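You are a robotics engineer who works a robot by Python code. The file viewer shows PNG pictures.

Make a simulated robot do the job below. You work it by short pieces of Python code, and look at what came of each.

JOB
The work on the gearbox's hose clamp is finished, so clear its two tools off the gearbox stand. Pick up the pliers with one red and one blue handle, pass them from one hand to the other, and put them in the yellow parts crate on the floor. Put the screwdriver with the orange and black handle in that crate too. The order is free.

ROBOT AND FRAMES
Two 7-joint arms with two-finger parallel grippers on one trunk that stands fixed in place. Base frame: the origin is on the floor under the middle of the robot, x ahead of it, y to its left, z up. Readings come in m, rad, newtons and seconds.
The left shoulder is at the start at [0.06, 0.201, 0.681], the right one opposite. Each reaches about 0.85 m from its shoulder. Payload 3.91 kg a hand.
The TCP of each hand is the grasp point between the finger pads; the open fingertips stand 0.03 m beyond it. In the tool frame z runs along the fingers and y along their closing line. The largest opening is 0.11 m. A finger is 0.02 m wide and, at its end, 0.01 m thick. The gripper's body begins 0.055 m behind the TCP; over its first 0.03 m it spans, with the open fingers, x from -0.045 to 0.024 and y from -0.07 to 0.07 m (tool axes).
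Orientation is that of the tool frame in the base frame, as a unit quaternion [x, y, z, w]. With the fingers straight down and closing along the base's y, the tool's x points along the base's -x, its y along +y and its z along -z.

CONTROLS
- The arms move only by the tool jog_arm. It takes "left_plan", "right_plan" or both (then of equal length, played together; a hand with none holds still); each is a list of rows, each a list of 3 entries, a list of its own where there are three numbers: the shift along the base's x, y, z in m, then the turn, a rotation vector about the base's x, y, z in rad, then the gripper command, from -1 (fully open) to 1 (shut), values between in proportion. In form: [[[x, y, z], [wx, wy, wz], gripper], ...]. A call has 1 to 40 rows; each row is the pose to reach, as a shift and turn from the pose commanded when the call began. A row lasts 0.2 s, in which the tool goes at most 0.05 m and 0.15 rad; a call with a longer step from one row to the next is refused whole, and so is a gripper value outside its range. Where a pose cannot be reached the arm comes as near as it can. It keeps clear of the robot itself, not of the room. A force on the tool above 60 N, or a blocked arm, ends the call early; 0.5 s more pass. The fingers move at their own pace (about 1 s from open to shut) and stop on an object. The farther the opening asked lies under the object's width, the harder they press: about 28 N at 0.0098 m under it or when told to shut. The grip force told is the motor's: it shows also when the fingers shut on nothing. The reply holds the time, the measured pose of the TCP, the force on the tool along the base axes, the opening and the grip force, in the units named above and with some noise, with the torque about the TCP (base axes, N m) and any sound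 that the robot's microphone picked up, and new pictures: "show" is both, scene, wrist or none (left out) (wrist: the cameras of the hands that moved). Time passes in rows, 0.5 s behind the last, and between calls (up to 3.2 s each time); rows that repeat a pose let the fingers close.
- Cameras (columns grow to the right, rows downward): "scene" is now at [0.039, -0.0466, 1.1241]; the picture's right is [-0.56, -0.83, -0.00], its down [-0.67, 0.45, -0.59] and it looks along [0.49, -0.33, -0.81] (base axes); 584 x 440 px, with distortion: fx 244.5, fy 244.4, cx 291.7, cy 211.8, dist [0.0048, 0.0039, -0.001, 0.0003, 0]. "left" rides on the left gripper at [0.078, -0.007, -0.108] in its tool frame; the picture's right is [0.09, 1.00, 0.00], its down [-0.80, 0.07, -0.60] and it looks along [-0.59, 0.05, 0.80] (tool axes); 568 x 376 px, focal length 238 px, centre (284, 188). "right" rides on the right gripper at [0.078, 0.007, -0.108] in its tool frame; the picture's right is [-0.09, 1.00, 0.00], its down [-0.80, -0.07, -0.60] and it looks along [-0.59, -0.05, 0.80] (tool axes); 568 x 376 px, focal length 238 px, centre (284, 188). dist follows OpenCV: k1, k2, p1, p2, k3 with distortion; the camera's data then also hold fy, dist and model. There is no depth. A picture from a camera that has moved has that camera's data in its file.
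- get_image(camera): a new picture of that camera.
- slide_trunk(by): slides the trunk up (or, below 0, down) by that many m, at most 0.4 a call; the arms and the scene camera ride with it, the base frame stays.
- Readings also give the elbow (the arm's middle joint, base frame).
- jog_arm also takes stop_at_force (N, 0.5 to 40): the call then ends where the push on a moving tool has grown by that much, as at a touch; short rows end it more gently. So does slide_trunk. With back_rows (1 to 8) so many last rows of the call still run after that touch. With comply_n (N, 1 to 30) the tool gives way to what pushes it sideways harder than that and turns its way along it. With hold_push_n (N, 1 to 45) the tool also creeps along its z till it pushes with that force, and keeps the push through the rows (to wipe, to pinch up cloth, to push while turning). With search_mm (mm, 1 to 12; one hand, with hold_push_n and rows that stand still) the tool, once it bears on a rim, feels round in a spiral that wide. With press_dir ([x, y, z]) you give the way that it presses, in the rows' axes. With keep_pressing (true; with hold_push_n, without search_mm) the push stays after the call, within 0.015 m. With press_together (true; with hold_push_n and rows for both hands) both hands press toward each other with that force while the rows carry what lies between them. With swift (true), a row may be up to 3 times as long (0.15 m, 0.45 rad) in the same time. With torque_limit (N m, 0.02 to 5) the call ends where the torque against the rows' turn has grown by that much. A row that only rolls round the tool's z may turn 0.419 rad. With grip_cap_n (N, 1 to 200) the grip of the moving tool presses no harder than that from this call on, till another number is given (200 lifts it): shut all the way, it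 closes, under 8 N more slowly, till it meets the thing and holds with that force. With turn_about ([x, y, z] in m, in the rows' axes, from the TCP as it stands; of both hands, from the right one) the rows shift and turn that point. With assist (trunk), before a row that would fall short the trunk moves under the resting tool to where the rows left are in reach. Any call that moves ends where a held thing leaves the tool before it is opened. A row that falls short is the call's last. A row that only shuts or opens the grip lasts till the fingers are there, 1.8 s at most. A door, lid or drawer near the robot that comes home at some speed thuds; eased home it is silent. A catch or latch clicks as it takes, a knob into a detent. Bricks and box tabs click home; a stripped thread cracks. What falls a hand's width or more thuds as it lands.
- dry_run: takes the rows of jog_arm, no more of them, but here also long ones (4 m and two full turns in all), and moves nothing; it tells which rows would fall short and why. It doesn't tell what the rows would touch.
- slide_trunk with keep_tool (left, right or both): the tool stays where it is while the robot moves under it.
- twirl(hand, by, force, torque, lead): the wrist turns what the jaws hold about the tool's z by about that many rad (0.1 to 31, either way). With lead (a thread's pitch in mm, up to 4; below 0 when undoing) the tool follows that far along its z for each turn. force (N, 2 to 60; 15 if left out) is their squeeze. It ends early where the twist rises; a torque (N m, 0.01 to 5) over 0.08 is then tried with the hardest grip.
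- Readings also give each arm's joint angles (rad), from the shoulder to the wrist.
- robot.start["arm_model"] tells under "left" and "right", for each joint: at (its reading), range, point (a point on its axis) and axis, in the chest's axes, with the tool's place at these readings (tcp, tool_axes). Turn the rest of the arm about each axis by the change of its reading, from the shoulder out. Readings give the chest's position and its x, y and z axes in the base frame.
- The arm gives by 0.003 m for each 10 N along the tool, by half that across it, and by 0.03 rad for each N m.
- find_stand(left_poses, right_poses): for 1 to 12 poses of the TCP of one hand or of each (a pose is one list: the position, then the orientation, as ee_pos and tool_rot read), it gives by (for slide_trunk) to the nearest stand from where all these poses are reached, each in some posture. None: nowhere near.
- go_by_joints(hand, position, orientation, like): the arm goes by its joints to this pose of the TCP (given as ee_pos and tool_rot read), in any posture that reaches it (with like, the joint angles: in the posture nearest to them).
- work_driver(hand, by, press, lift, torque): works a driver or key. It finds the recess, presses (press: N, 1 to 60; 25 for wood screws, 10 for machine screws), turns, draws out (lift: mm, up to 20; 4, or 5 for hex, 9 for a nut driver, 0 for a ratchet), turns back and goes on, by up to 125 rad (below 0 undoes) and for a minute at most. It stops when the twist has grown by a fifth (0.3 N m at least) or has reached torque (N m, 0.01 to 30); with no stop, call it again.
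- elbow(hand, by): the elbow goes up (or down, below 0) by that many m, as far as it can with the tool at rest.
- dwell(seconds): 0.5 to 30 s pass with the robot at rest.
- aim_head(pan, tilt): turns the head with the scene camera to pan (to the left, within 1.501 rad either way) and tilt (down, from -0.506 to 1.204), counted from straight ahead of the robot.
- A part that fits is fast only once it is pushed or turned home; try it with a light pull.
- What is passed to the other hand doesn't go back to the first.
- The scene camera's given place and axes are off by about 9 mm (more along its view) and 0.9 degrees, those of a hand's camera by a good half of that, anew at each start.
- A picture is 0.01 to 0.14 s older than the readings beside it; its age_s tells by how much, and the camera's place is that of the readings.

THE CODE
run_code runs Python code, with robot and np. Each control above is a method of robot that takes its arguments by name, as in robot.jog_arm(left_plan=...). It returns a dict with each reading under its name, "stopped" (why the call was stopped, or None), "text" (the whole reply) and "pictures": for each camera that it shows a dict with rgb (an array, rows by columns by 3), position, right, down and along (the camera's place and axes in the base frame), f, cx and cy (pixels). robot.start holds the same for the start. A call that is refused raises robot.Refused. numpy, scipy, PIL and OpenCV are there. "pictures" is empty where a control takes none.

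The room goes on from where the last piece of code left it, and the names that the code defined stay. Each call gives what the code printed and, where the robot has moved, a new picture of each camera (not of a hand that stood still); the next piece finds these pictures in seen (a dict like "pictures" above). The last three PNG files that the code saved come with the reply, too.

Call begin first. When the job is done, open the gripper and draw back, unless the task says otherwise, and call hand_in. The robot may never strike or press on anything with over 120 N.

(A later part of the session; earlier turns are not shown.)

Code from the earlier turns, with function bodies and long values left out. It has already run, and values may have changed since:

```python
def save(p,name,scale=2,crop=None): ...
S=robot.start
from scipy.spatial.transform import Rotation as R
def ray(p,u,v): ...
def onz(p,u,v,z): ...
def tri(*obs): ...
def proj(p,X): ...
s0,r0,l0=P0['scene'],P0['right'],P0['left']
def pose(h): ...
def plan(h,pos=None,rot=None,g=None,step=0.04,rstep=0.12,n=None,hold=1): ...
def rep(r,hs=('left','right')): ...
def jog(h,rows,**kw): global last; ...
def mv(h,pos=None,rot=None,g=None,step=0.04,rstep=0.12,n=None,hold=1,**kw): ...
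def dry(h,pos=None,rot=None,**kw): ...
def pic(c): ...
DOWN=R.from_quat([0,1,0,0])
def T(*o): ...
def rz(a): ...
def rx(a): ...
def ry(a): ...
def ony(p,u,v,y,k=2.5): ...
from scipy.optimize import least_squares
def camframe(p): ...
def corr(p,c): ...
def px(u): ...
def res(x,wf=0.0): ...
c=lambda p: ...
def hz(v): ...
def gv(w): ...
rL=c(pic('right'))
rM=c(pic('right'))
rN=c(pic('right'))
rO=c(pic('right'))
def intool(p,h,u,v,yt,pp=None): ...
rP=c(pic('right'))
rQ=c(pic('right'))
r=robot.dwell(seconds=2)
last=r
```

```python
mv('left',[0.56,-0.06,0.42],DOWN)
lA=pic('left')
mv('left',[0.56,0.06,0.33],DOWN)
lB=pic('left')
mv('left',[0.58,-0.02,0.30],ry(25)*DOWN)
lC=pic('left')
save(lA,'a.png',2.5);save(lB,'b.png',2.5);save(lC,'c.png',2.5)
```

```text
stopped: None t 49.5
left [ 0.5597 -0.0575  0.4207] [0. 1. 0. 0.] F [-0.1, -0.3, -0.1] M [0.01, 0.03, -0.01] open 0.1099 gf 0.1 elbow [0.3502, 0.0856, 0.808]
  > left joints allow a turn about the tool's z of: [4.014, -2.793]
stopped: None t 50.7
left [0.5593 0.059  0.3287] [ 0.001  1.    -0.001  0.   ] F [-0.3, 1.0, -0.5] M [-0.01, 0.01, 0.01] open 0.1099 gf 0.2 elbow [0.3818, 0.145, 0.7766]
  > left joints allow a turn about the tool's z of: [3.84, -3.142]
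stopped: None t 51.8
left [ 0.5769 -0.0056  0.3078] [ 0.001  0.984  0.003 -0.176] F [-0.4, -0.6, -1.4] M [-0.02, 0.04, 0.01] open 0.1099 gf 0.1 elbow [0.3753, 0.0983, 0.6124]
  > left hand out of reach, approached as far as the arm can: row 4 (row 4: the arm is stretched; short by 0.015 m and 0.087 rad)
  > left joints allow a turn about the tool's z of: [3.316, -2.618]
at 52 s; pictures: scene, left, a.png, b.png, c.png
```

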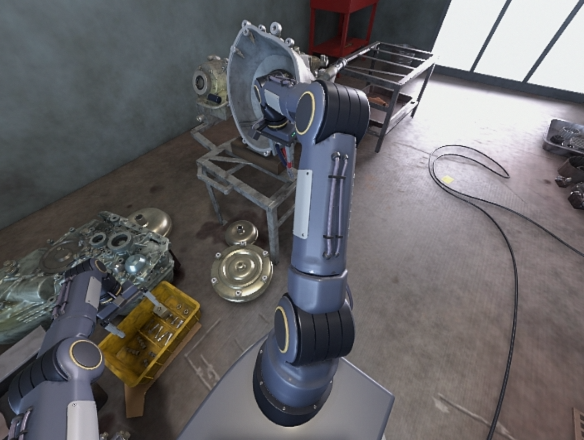

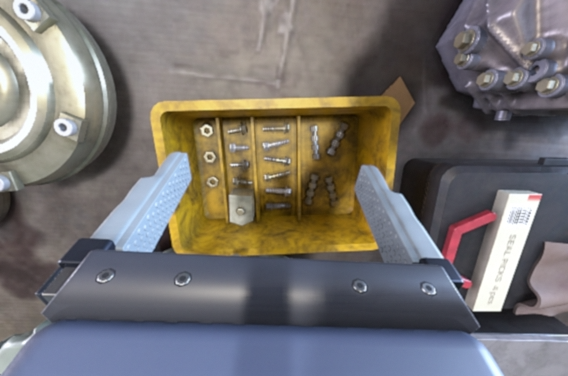

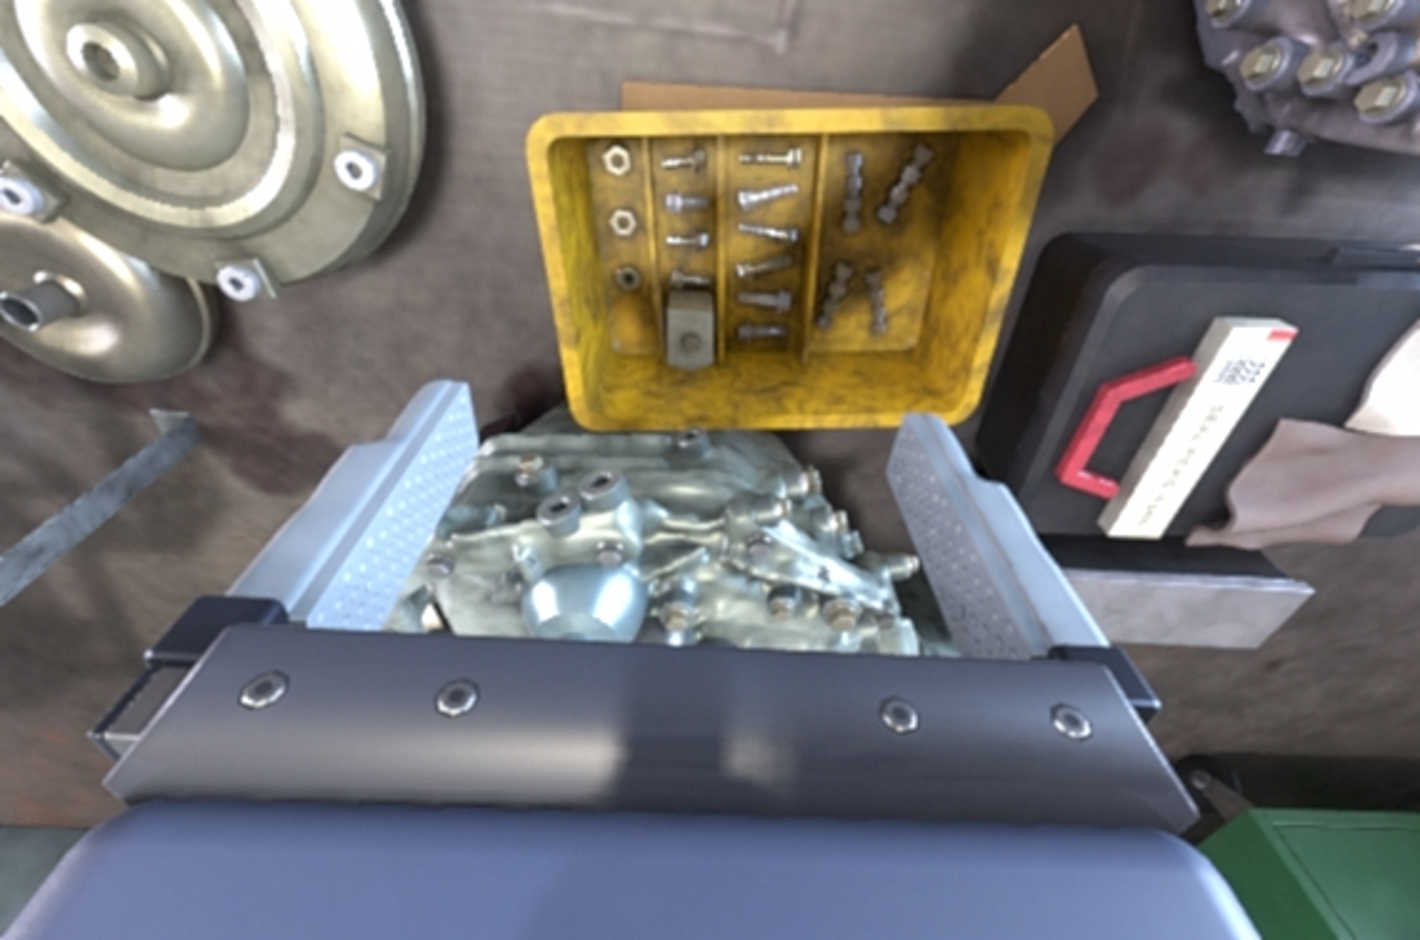

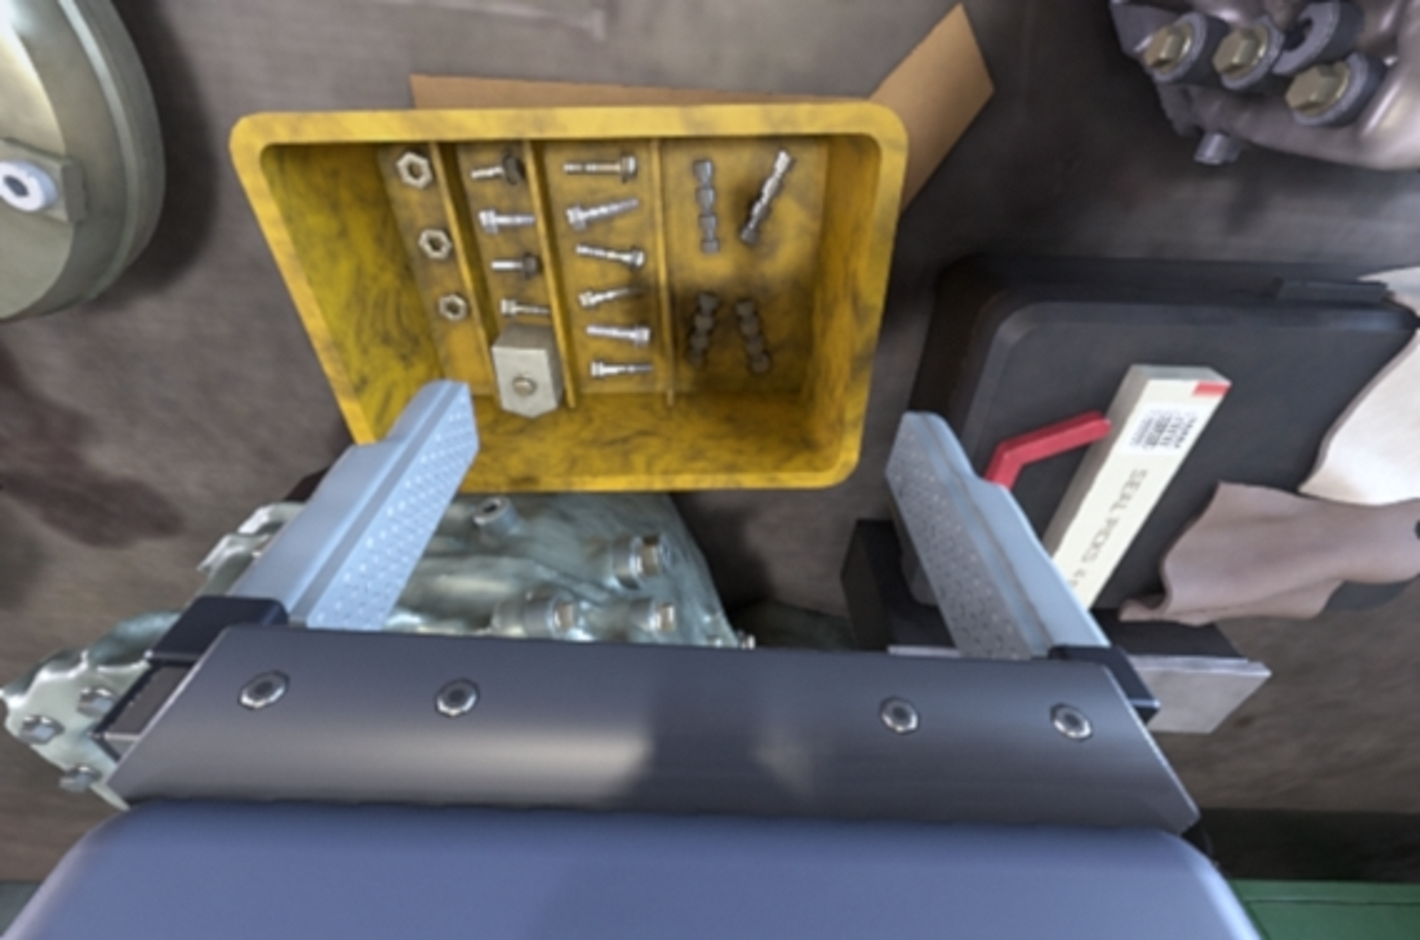

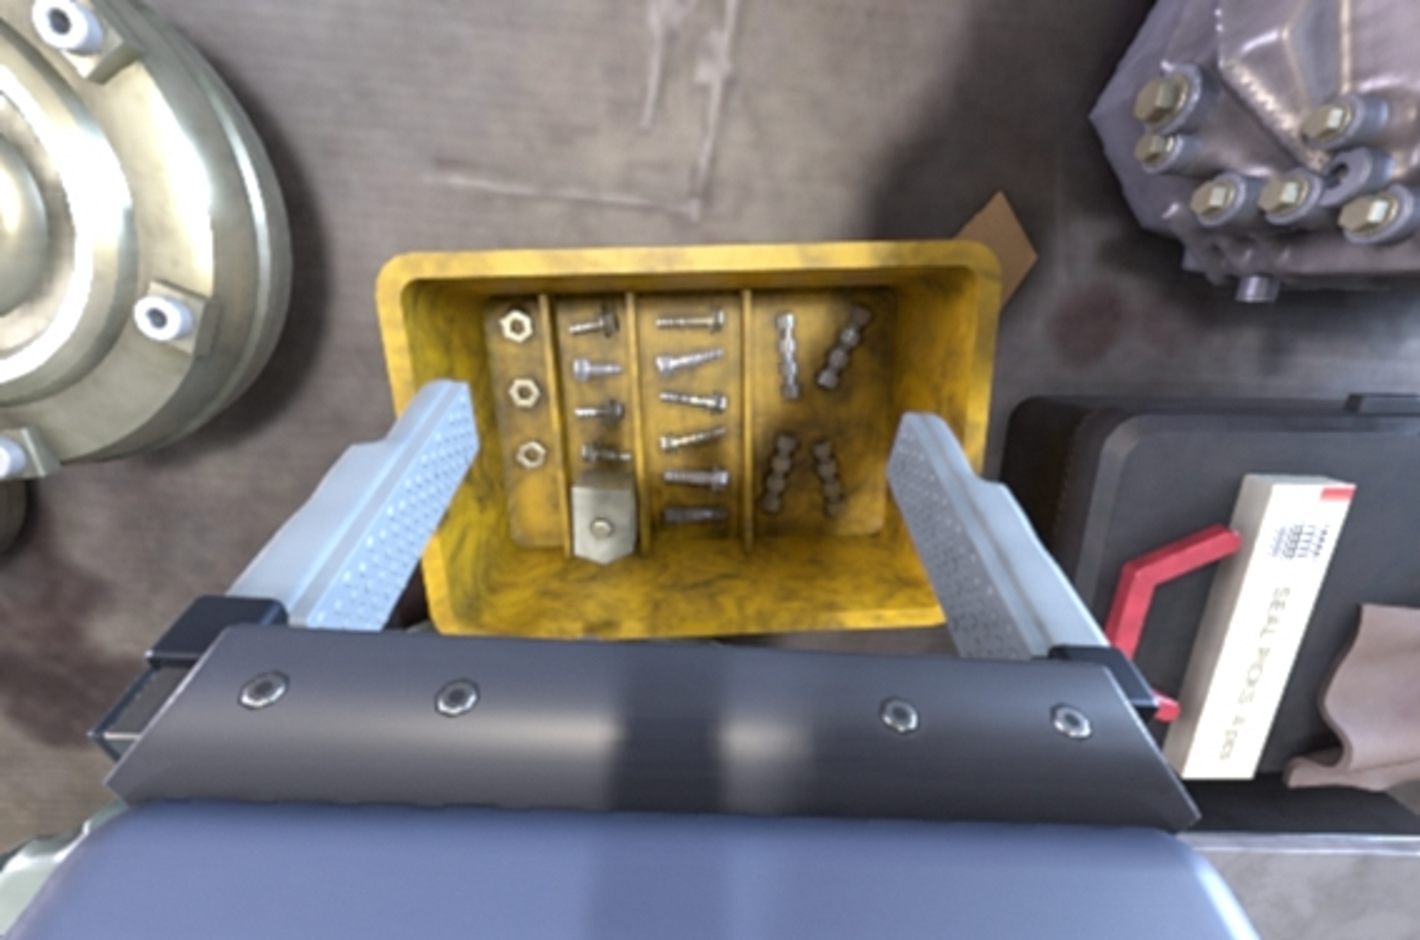

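```python
mv('left',[0.45,0.15,0.55],DOWN)
print('rim in near right',T((lA,549,140),(lB,265,147),(lC,405,283)))
print('rim in near left',T((lA,1028,134),(lB,875,137),(lC,972,268)))
print('rim out near right',T((lA,533,120),(lB,238,121),(lC,383,262)))
print('rim out near left',T((lA,1047,112),(lB,898,110),(lC,993,249)))
print('rim out far left',T((lA,972,420),(lB,850,478)))
print('rim out far right',T((lA,577,423),(lC,441,631)))
print('floor far left',T((lA,914,347),(lB,800,391),(lC,880,530)))
print('floor far right',T((lA,612,350),(lC,514,542)))
print('floor near',onz(lC,488/2.5,299/2.5,0.008),onz(lC,893/2.5,289/2.5,0.008))
print('div3 far top',T((lA,806,360),(lB,670,403),(lC,748,548)))
print('div2 far top',T((lA,721,362),(lB,572,405),(lC,645,553)))
print('nut',T((lA,616,159),(lB,413,169),(lC,516,325)),T((lA,627,278),(lB,452,306),(lC,530,454)))
print('block top',T((lA,690,343),(lB,524,384),(lC,600,527)))
for z in (0.03,):
  print([onz(lC,u/2.5,v/2.5,z) for u,v in [(543,296),(630,294),(747,291),(570,555)]])
print([onz(lC,u/2.5,v/2.5,0.05) for u,v in [(574,487),(634,487),(605,562)]])
```

```text
stopped: None t 54.3
left [0.4464 0.1485 0.5501] [ 0.001  1.    -0.001  0.001] F [0.7, -0.2, -0.4] M [-0.02, 0.01, -0.02] open 0.1099 gf 0.1 elbow [0.2353, 0.2415, 0.9687]
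  > left joints allow a turn about the tool's z of: [3.84, -3.665]
rim in near right (array([ 0.5462, -0.1599,  0.1091]), [0.0015, 0.0011, 0.001])
rim in near left (array([0.516 , 0.134 , 0.1121]), [0.0014, 0.0012, 0.0009])
rim out near right (array([ 0.5364, -0.1695,  0.1087]), [0.0016, 0.0006, 0.001])
rim out near left (array([0.5047, 0.144 , 0.1072]), [0.0024, 0.0011, 0.0023])
rim out far left (array([0.712 , 0.1643, 0.1229]), [0.0006, 0.0006])
rim out far right (array([ 0.756 , -0.1536,  0.0999]), [0.0001, 0.0001])
floor far left (array([0.6938, 0.1375, 0.0371]), [0.0034, 0.003, 0.0006])
floor far right (array([ 0.7414, -0.1388, -0.0119]), [0.0008, 0.0008])
floor near [ 0.5544 -0.149   0.008 ] [0.5254 0.1293 0.008 ]
div3 far top (array([0.7101, 0.0411, 0.0446]), [0.0021, 0.0011, 0.0011])
div2 far top (array([ 0.7206, -0.0331,  0.0405]), [0.0023, 0.0013, 0.0019])
nut (array([ 0.5689, -0.1296,  0.0171]), [0.002, 0.0015, 0.0019]) (array([ 0.6593, -0.1205,  0.017 ]), [0.0013, 0.001, 0.0018])
block top (array([ 0.6961, -0.0628,  0.0578]), [0.0013, 0.0009, 0.0011])
[array([ 0.549 , -0.1067,  0.03  ]), array([ 0.5433, -0.0506,  0.03  ]), array([0.5353, 0.0256, 0.03  ]), array([ 0.7312, -0.0867,  0.03  ])]
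[array([ 0.6716, -0.0811,  0.05  ]), array([ 0.6689, -0.0407,  0.05  ]), array([ 0.7257, -0.0586,  0.05  ])]
at 54 s; pictures: scene, left
```

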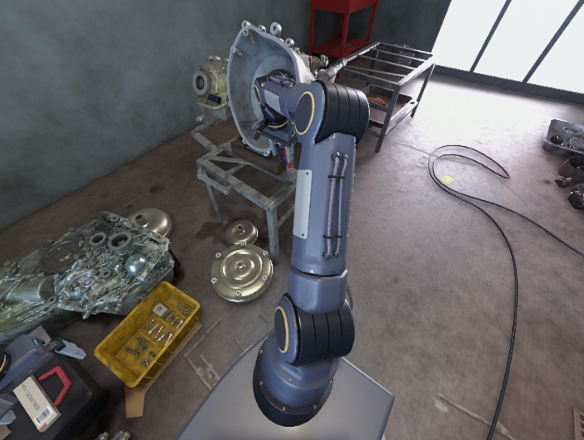

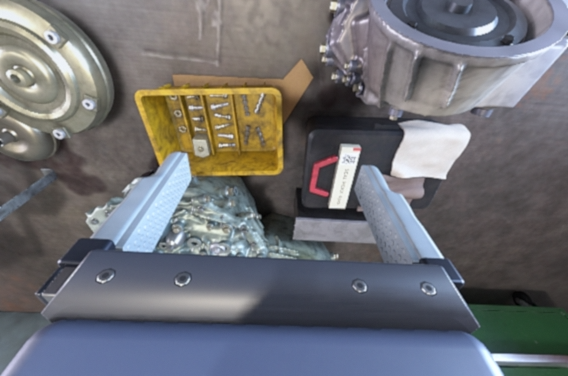

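```python
rQ2=c(pic('right'));save(rQ2,'a.png',6,(200,100,380,230))
for nm,(u,v),yt in [('red end',(498/2,388/2),-0.0157),('blue end',(618/2,386/2),0.0157),('red start',(563/2,278/2),-0.008),('blue start',(588/2,277/2),0.008)]:
    print(nm,intool(rQ2,'right',u,v,yt))
LH=rx(-90)*rz(90)*DOWN   # fingers to -y, camera on top
print(LH.as_matrix())
dry('left',[0.45,0.10,0.55],LH)
dry('left',[0.45,0.10,0.55],rx(-90)*rz(-90)*DOWN)
dry('right',[0.45,-0.12,0.66],rx(7)*rz(-90)*DOWN)
print(robot.find_stand(left_poses=[[0.585,0,0.055]+list((rz(96)*DOWN).as_quat())])['text'])
```

```text
red end [ 0.0103 -0.0157 -0.0222]
blue end [-0.0379  0.0157  0.0363]
red start [-0.0491 -0.008   0.1619]
blue start [-0.2974  0.008   0.6908]
[[-0. -1.  0.]
 [-0.  0. -1.]
 [ 1. -0. -0.]]
every row is in reach
every row is in reach
every row is in reach
by: None
at 54 s; pictures: scene, a.png
```

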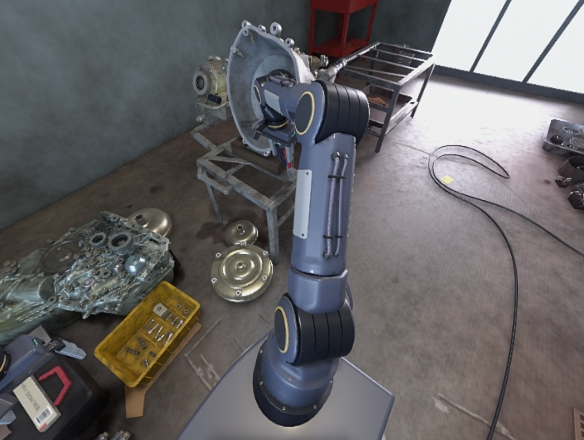

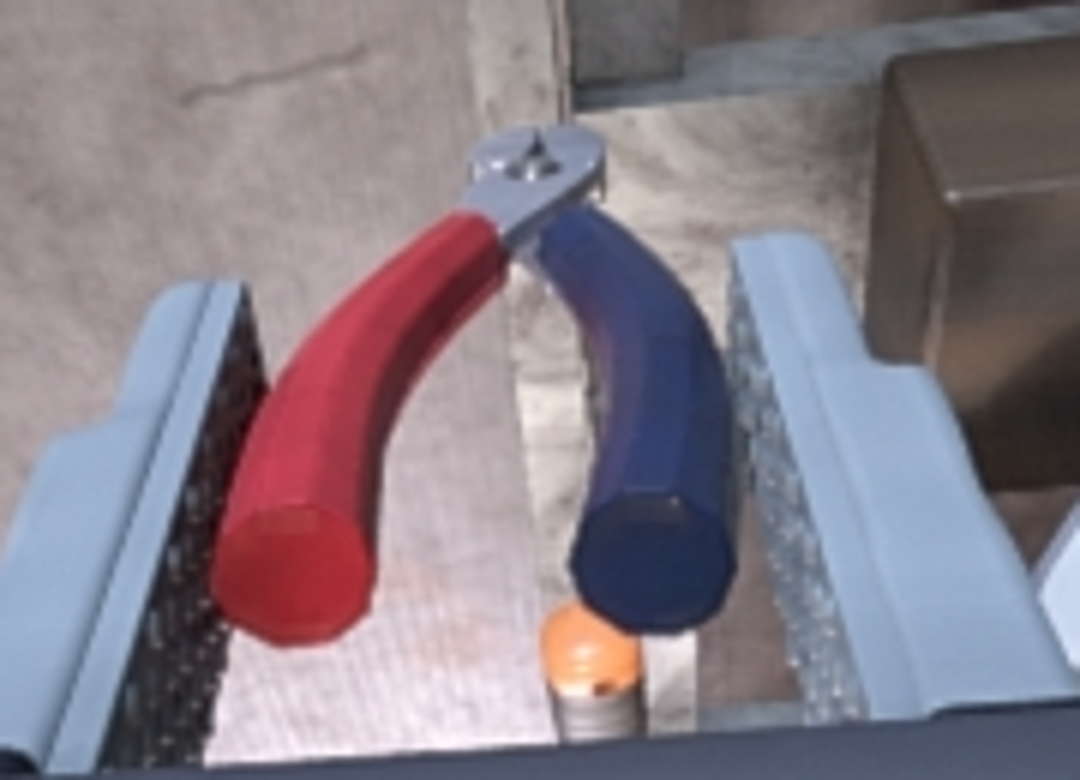

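```python
for yaw in (90,-90):
  for x in (0.58,0.62):
    for roll in (0,-10,-20):
      for pit in (0,-20):
        rot=rz(6)*ry(roll)*rx(pit)*rz(yaw)*DOWN
        print(yaw,x,roll,pit,robot.find_stand(left_poses=[[x,0,0.055]+list(rot.as_quat())])['text'])
```

```text
90 0.58 0 0 by: None
90 0.58 0 -20 by: None
90 0.58 -10 0 by: -0.1
90 0.58 -10 -20 by: -0.1
90 0.58 -20 0 by: -0.1
90 0.58 -20 -20 by: -0.1
90 0.62 0 0 by: None
90 0.62 0 -20 by: None
90 0.62 -10 0 by: None
90 0.62 -10 -20 by: None
90 0.62 -20 0 by: None
90 0.62 -20 -20 by: -0.1
-90 0.58 0 0 by: None
-90 0.58 0 -20 by: None
-90 0.58 -10 0 by: -0.1
-90 0.58 -10 -20 by: -0.1
-90 0.58 -20 0 by: -0.1
-90 0.58 -20 -20 by: -0.1
-90 0.62 0 0 by: None
-90 0.62 0 -20 by: None
-90 0.62 -10 0 by: None
-90 0.62 -10 -20 by: None
-90 0.62 -20 0 by: None
-90 0.62 -20 -20 by: -0.1
at 54 s; pictures: scene
```

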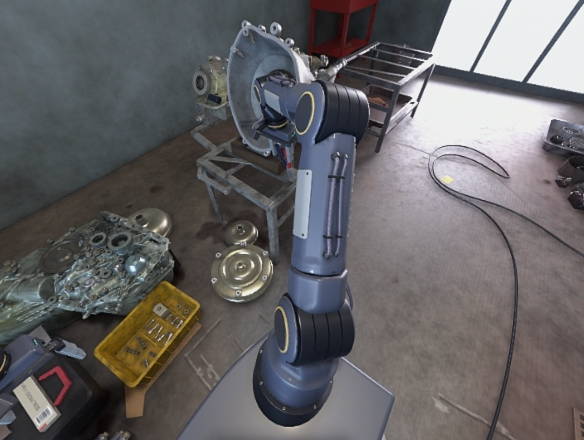

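```python
def smooth(h,pos=None,rot=None,g=None,n=20,hold=2):
    rows=plan(h,pos,rot,g,n=1,hold=0);dp,dr,g=np.array(rows[0][0]),np.array(rows[0][1]),rows[0][2]
    s=[(1-np.cos(np.pi*i/n))/2 for i in range(1,n+1)]+[1]*hold
    return [[(dp*a).tolist(),(dr*a).tolist(),g] for a in s]
def smv(h,pos=None,rot=None,g=None,n=20,hold=2,**kw): return jog(h,smooth(h,pos,rot,g,n,hold),**kw)
LH=rx(-95)*rz(90)*DOWN
mv('left',[0.45,0.08,0.60],LH)
smv('right',[0.428,-0.56,0.70],rx(0)*rz(-90)*DOWN,n=10,hold=0)
smv('right',[0.45,-0.12,0.70],rx(12)*rz(-90)*DOWN,n=30)
print(last['left_joint angles'],last['right_joint angles'])
r=robot.aim_head(pan=-0.12,tilt=0.85);last=r;sC=r['pictures']['scene']
lD=pic('left');rR=c(pic('right'))
save(lD,'a.png',2.5);save(sC,'b.png',2.5)
```

```text
stopped: None t 58.4
left [0.4525 0.081  0.5995] [ 0.48  -0.474  0.522  0.522] F [0.7, 0.3, -0.5] M [0.01, 0.01, 0.04] open 0.1099 gf 0.1 elbow [0.3022, 0.369, 0.8423]
  > left joints allow a turn about the tool's z of: [5.061, -2.618]
stopped: None t 60.8
right [ 0.4284 -0.5608  0.6994] [0.707 0.707 0.    0.   ] F [-0.4, 0.8, -2.1] M [0.02, -0.05, 0.0] open 0.0505 gf 27.3 elbow [0.1651, -0.3893, 0.9384]
  > right joints allow a turn about the tool's z of: [2.094, -4.189]
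stopped: None t 67.9
right [ 0.4499 -0.1194  0.7011] [ 0.704  0.703  0.075 -0.075] F [-0.2, 1.2, -2.9] M [-0.01, 0.01, -0.02] open 0.0505 gf 26.9 elbow [0.1863, -0.3148, 0.9738]
  > right joints allow a turn about the tool's z of: [1.047, -5.76]
[0.4, 0.897, 0.159, 1.773, 1.129, 1.37, 0.503] [0.058, 0.379, 0.445, 1.621, -0.307, 1.239, 2.047]
at 69 s; pictures: scene, right, left, a.png, b.png
```

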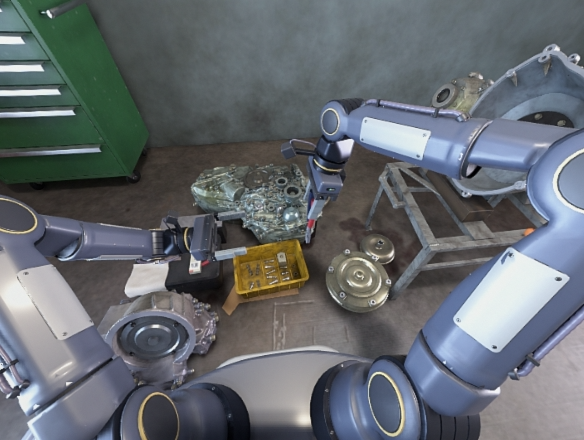

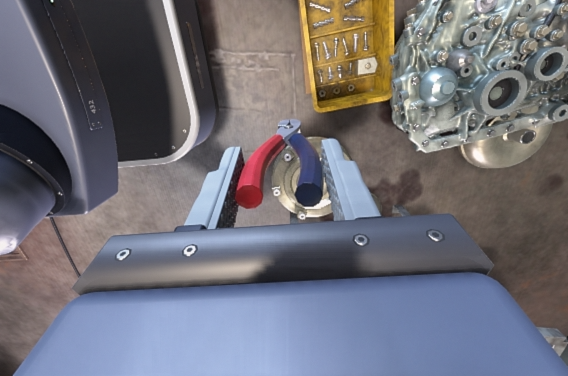

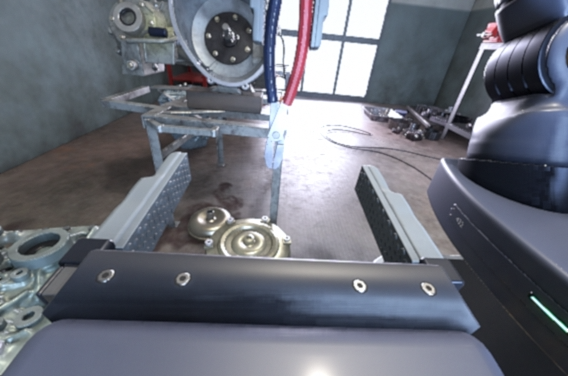

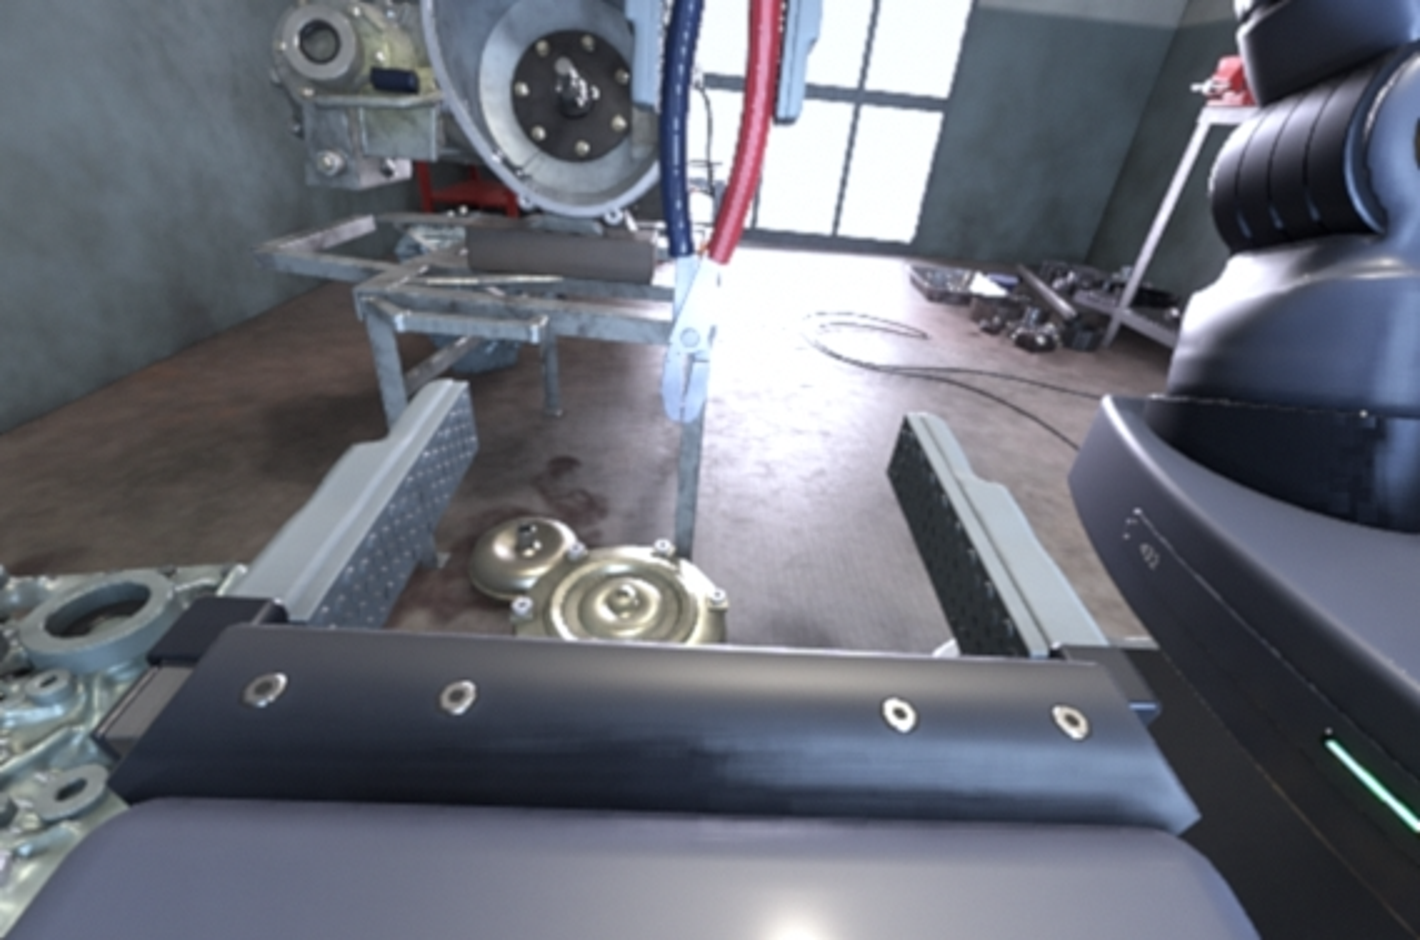

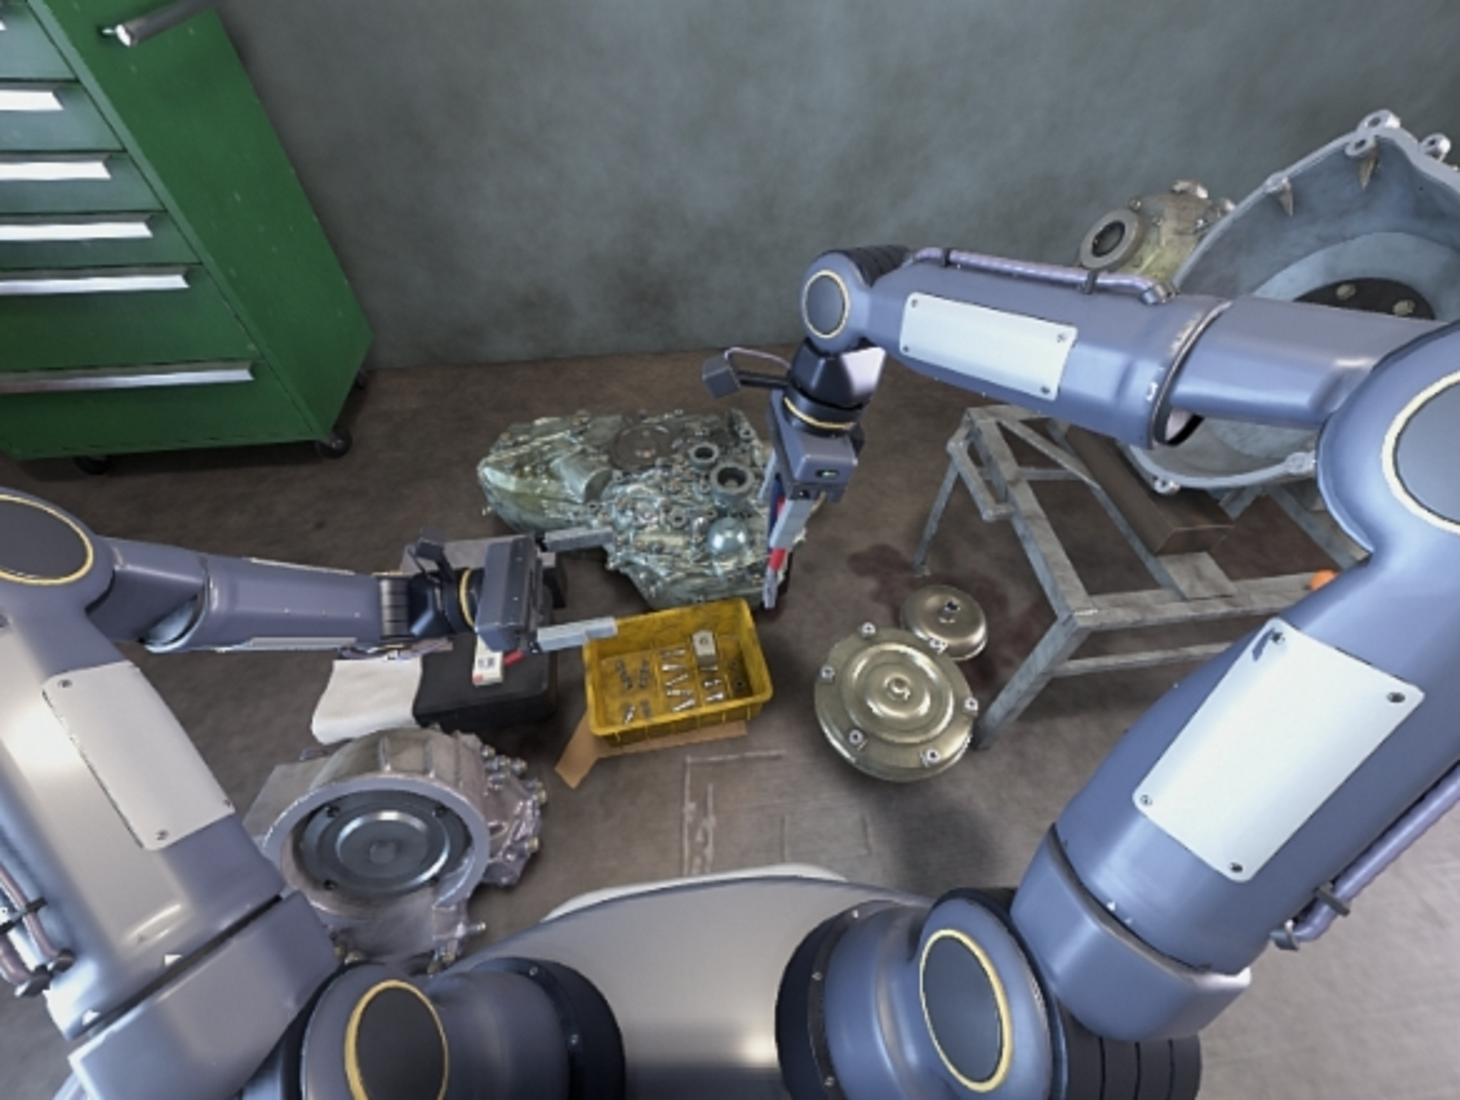

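```python
mv('left',[0.50,-0.01,0.62],LH,g=gv(0.075))
lE=pic('left')
mv('left',[0.45,-0.05,0.605],LH)
lF=pic('left');plF=pose('left')
save(lE,'a.png',2.5);save(lF,'b.png',2.5)
tpl,tRl=np.array(S['left_ee_pos']),R.from_quat(S['left_tool_rot'])
for X,uv in [((0.01,-0.055,0.03),(468,382)),((-0.01,-0.055,0.03),(479,447)),((0.01,0.055,0.03),(907,413)),((-0.01,0.055,0.03),(887,470))]:
    print(proj(l0,tpl+tRl.apply(X))*2.5,uv)
```

```text
stopped: None t 70.6
left [ 0.4993 -0.0109  0.6193] [ 0.478 -0.477  0.52   0.522] F [0.3, 0.4, 0.7] M [0.01, -0.02, 0.01] open 0.0747 gf 0.1 elbow [0.3352, 0.3239, 0.8369]
  > left joints allow a turn about the tool's z of: [5.061, -2.443]
stopped: None t 71.3
left [ 0.448  -0.0505  0.606 ] [ 0.479 -0.477  0.521  0.522] F [-0.5, -0.4, -0.3] M [-0.03, 0.0, 0.0] open 0.0747 gf 0.0 elbow [0.3395, 0.3177, 0.8307]
  > left joints allow a turn about the tool's z of: [5.061, -2.618]
[490.0677 341.8601] (468, 382)
[499.6962 410.5613] (479, 447)
[918.7526 376.0099] (907, 413)
[897.7041 439.8237] (887, 470)
at 71 s; pictures: scene, left, a.png, b.png
```

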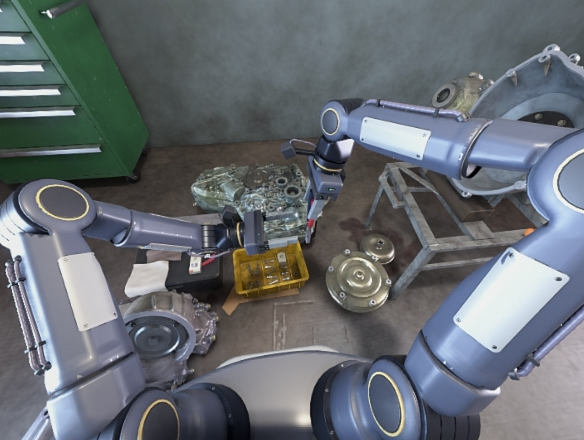

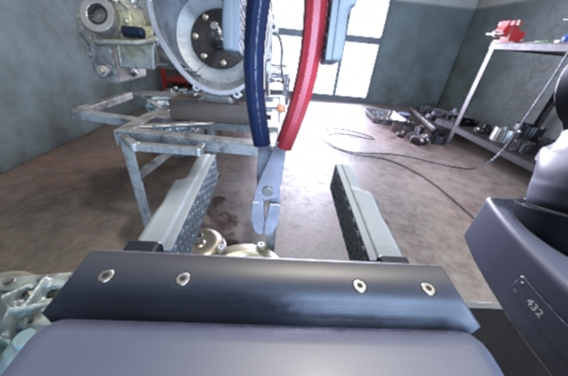

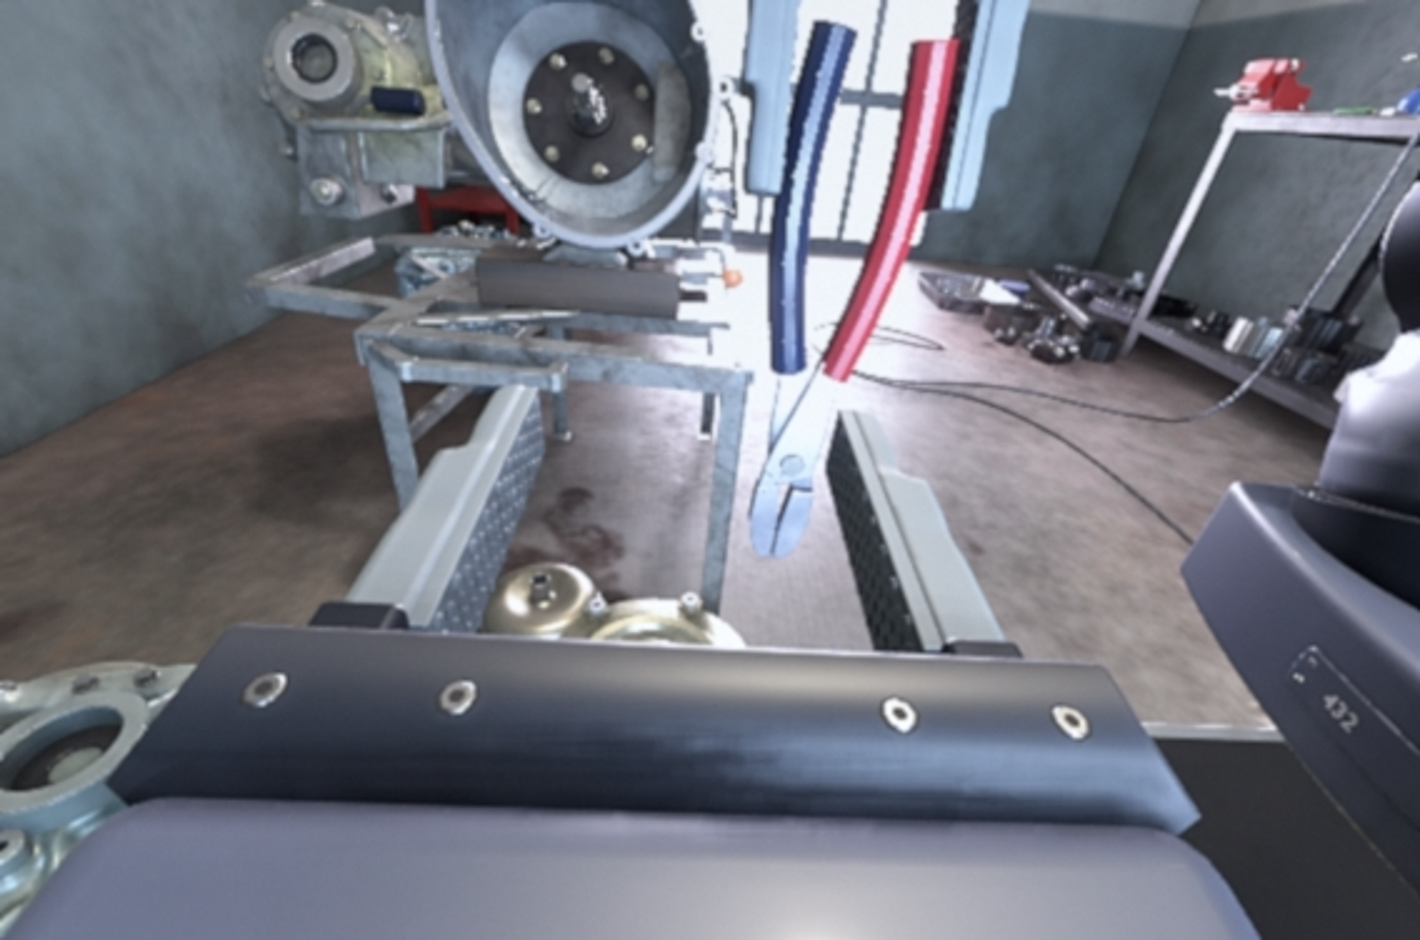

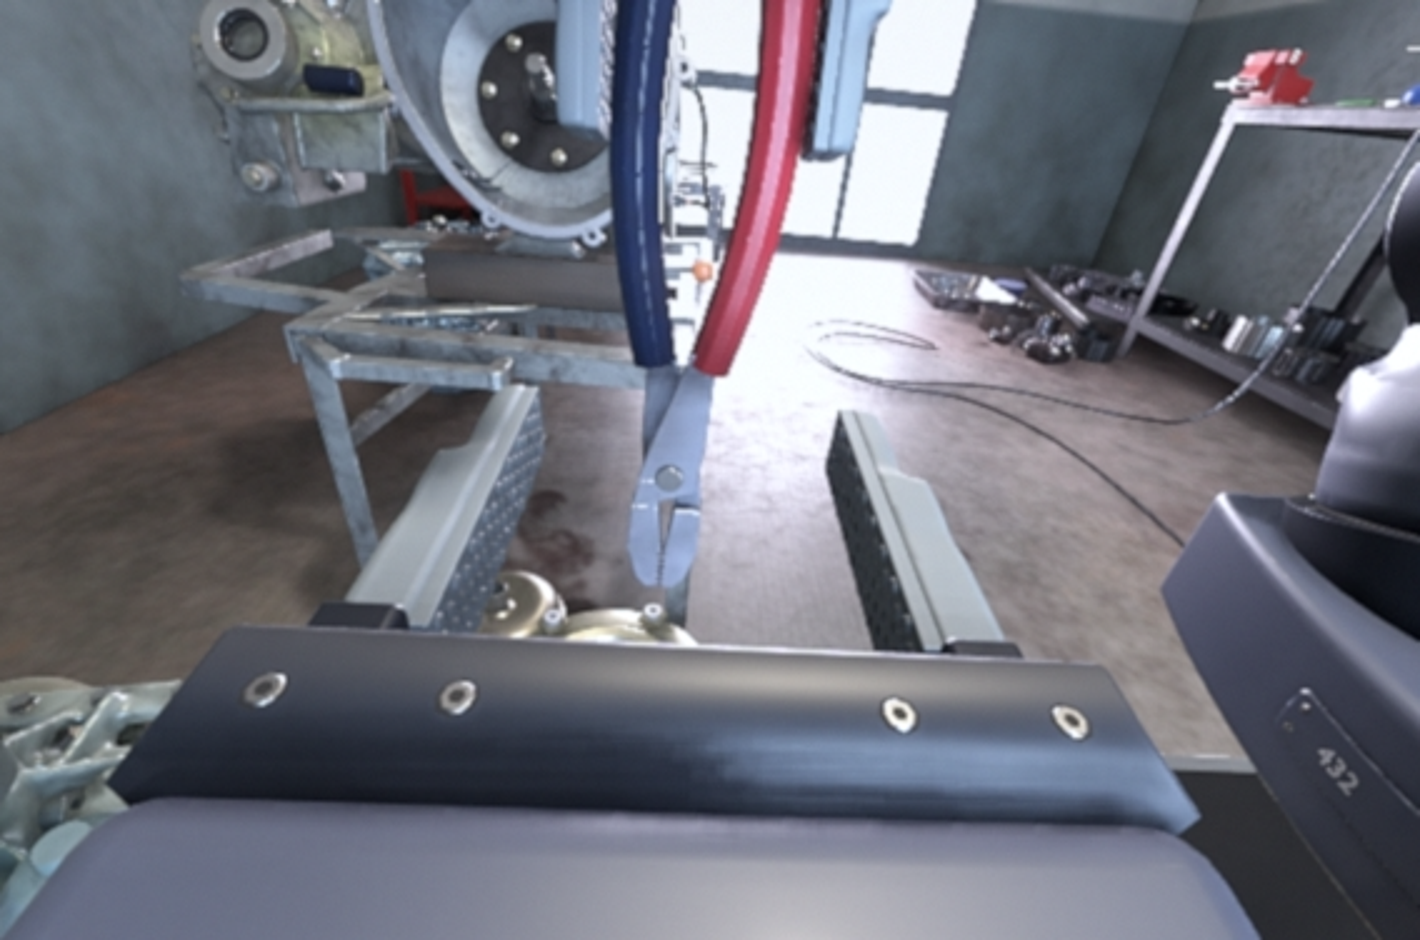

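```python
tpr,tRr=pose('right')
tracksL=[
[(lD,690,337),(lE,792,464),(lF,669,477)],
[(lD,681,255),(lE,789,372),(lF,653,364)],
[(lD,718,262),(lE,837,378),(lF,711,372)],
[(lD,683,418),(lE,771,555),(lF,659,585)],
[(lA,616,159),(lB,413,169),(lC,516,325),(l0,659,240)],
[(lA,627,278),(lB,452,306),(lC,530,454),(l0,663,310)],
[(lA,690,343),(lB,524,384),(lC,600,527),(l0,704,351)],
[(lA,354,170),(lB,15,186),(lC,153,319),(l0,512,254),(lD,522,606)],
[(lA,1075,25),(lB,962,3),(lC,1002,193),(l0,941,161)],
[(lD,582,148),(lE,600,169),(lF,558,156)],
[(lD,540,133),(lE,551,152),(lF,511,139)],
[(lD,663,547),(lE,690,601),(lF,653,611),(l0,248,132)],
]
fingL=[(l0,tpl+tRl.apply(X),uv) for X,uv in [((0.01,-0.055,0.03),(468,382)),((-0.01,-0.055,0.03),(479,447)),((0.01,0.055,0.03),(907,413)),((-0.01,0.055,0.03),(887,470))]]
def resL(x,wf=1.0):
    cc=x[:6];Xs=x[6:].reshape(-1,3);out=[];cache={}
    for X,t in zip(Xs,tracksL):
        for p,u,v in t:
            if id(p) not in cache: cache[id(p)]=corr(p,cc)
            out+=list(proj(cache[id(p)],X)-[u/2.5,v/2.5])
    for p,X,uv in fingL: out+=list(wf*(proj(corr(p,cc),X)-np.array(uv)/2.5))
    out+=list(cc[:3]/0.006*0.7)+list(cc[3:]/0.012*0.7)
    return np.array(out)
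x0=np.r_[np.zeros(6),np.array([T(*t)[0] for t in tracksL]).ravel()]
for wf in (0,0.7):
    sl=least_squares(resL,x0,args=(wf,),loss='soft_l1');print(sl.x[:6],np.std(sl.fun),np.abs(sl.fun).max());print(sl.x[6:].reshape(-1,3))
    print([ (proj(corr(p,sl.x[:6]),X)*2.5-uv) for p,X,uv in fingL])
CL=sl.x[:6];cl=lambda p:corr(p,CL)
print('right fingertips',[tpr+tRr.apply([0.01,s*0.0252,0.03]) for s in (-1,1)])
print('seen',T((cl(lD),775,122),(cl(lE),944,209),(cl(lF),812,155)),T((cl(lD),655,106),(cl(lE),776,194),(cl(lF),598,128)))
```

```text
[ 0.0014  0.0021  0.0042 -0.001  -0.0005  0.0139] 2.754632705177699 20.63748209366426
[[ 0.4574 -0.1129  0.5579]
 [ 0.4644 -0.1145  0.5983]
 [ 0.4459 -0.1134  0.5973]
 [ 0.4593 -0.1106  0.5102]
 [ 0.5706 -0.1235  0.0207]
 [ 0.66   -0.1161  0.0194]
 [ 0.6975 -0.0601  0.0585]
 [ 0.5723 -0.2732  0.12  ]
 [ 0.4636  0.2005 -0.0009]
 [ 0.6361 -0.8204  0.5962]
 [ 0.722  -0.9181  0.6049]
 [ 0.4784 -0.5314  0.0773]]
[array([  8.4088, -50.0129]), array([  9.2248, -43.6607]), array([ 11.1553, -51.5927]), array([ 10.4161, -41.9906])]
[ 0.0038 -0.0104  0.0025 -0.0061  0.0021  0.0045] 3.083928522067728 24.43920425690871
[[ 0.4554 -0.1181  0.5682]
 [ 0.4628 -0.1197  0.6088]
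 [ 0.4442 -0.1188  0.6079]
 [ 0.4568 -0.1156  0.5204]
 [ 0.5622 -0.122   0.0176]
 [ 0.6517 -0.1141  0.0156]
 [ 0.6889 -0.0578  0.054 ]
 [ 0.565  -0.2715  0.1167]
 [ 0.4534  0.1958  0.0064]
 [ 0.6369 -0.8293  0.601 ]
 [ 0.7234 -0.9268  0.6085]
 [ 0.472  -0.5127  0.1037]]
[array([ 0.9471, -2.6228]), array([ 1.6356, -0.7688]), array([-1.1293, -2.3224]), array([-1.4934,  2.7175])]
right fingertips [array([ 0.4248, -0.1035,  0.6739]), array([ 0.4752, -0.1035,  0.6739])]
seen (array([ 0.426 , -0.105 ,  0.6713]), [0.0015, 0.0008, 0.0007]) (array([ 0.478 , -0.1119,  0.6716]), [0.0005, 0.0007, 0.0011])
at 71 s; pictures: none, as the robot has not moved
```

```python
tracksL[7]=tracksL[7][:4];tracksL=tracksL[:11]
fingL+= [(p,tpr+tRr.apply([0.01,-0.0252,0.03]),uv) for p,uv in [(lD,(775,122)),(lE,(944,209)),(lF,(812,155))]]
x0=np.r_[np.zeros(6),np.array([T(*t)[0] for t in tracksL]).ravel()]
sl=least_squares(resL,x0,args=(0.7,),loss='soft_l1');print(sl.x[:6],np.std(sl.fun),np.abs(sl.fun).max());print(sl.x[6:].reshape(-1,3))
CL=sl.x[:6]
print('red start',T((cl(lE),837,378),(cl(lF),711,372),(rR,281*2.5,139*2.5)),'pivot',T((cl(lE),792,464),(cl(lF),669,477),(rR,289*2.5,127*2.5)))
LH2=ry(-2)*rx(-97)*rz(90)*DOWN
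mv('left',[0.4535,-0.075,0.604],LH2,step=0.02)
mv('left',[0.4535,-0.105,0.607],LH2,step=0.005,stop_at_force=3,hold=2)
lG=cl(pic('left'));rS=c(pic('right'));save(lG,'a.png',2.5);save(rS,'b.png',2.5)
```

```text
[ 0.0044 -0.0102  0.0007 -0.0019  0.0012  0.0086] 0.5506859642489916 1.6856363337402627
[[ 0.4551 -0.1162  0.5703]
 [ 0.4623 -0.1178  0.6108]
 [ 0.4438 -0.1167  0.6098]
 [ 0.4567 -0.1139  0.5226]
 [ 0.5593 -0.1218  0.0172]
 [ 0.6491 -0.1141  0.0148]
 [ 0.6867 -0.0578  0.0535]
 [ 0.5616 -0.2713  0.1168]
 [ 0.451   0.1986  0.0039]
 [ 0.6352 -0.8251  0.6067]
 [ 0.7214 -0.923   0.6149]]
red start (array([ 0.4444, -0.1154,  0.6103]), [0.0005, 0.0007, 0.0008]) pivot (array([ 0.4545, -0.1128,  0.5722]), [0.0014, 0.0006, 0.0018])
stopped: None t 72.2
left [ 0.4555 -0.0752  0.6036] [ 0.459 -0.48   0.538  0.519] F [0.1, -1.1, -0.8] M [0.03, 0.0, 0.05] open 0.0747 gf 0.0 elbow [0.3511, 0.3037, 0.8152]
  > left joints allow a turn about the tool's z of: [4.887, -2.618]
stopped: None t 74.2
left [ 0.4544 -0.1046  0.6052] [ 0.459 -0.477  0.54   0.521] F [0.5, 0.4, -0.3] M [-0.02, 0.0, -0.01] open 0.0747 gf 0.0 elbow [0.3604, 0.2872, 0.8124]
  > left joints allow a turn about the tool's z of: [4.887, -2.618]
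at 74 s; pictures: scene, left, a.png, b.png
```

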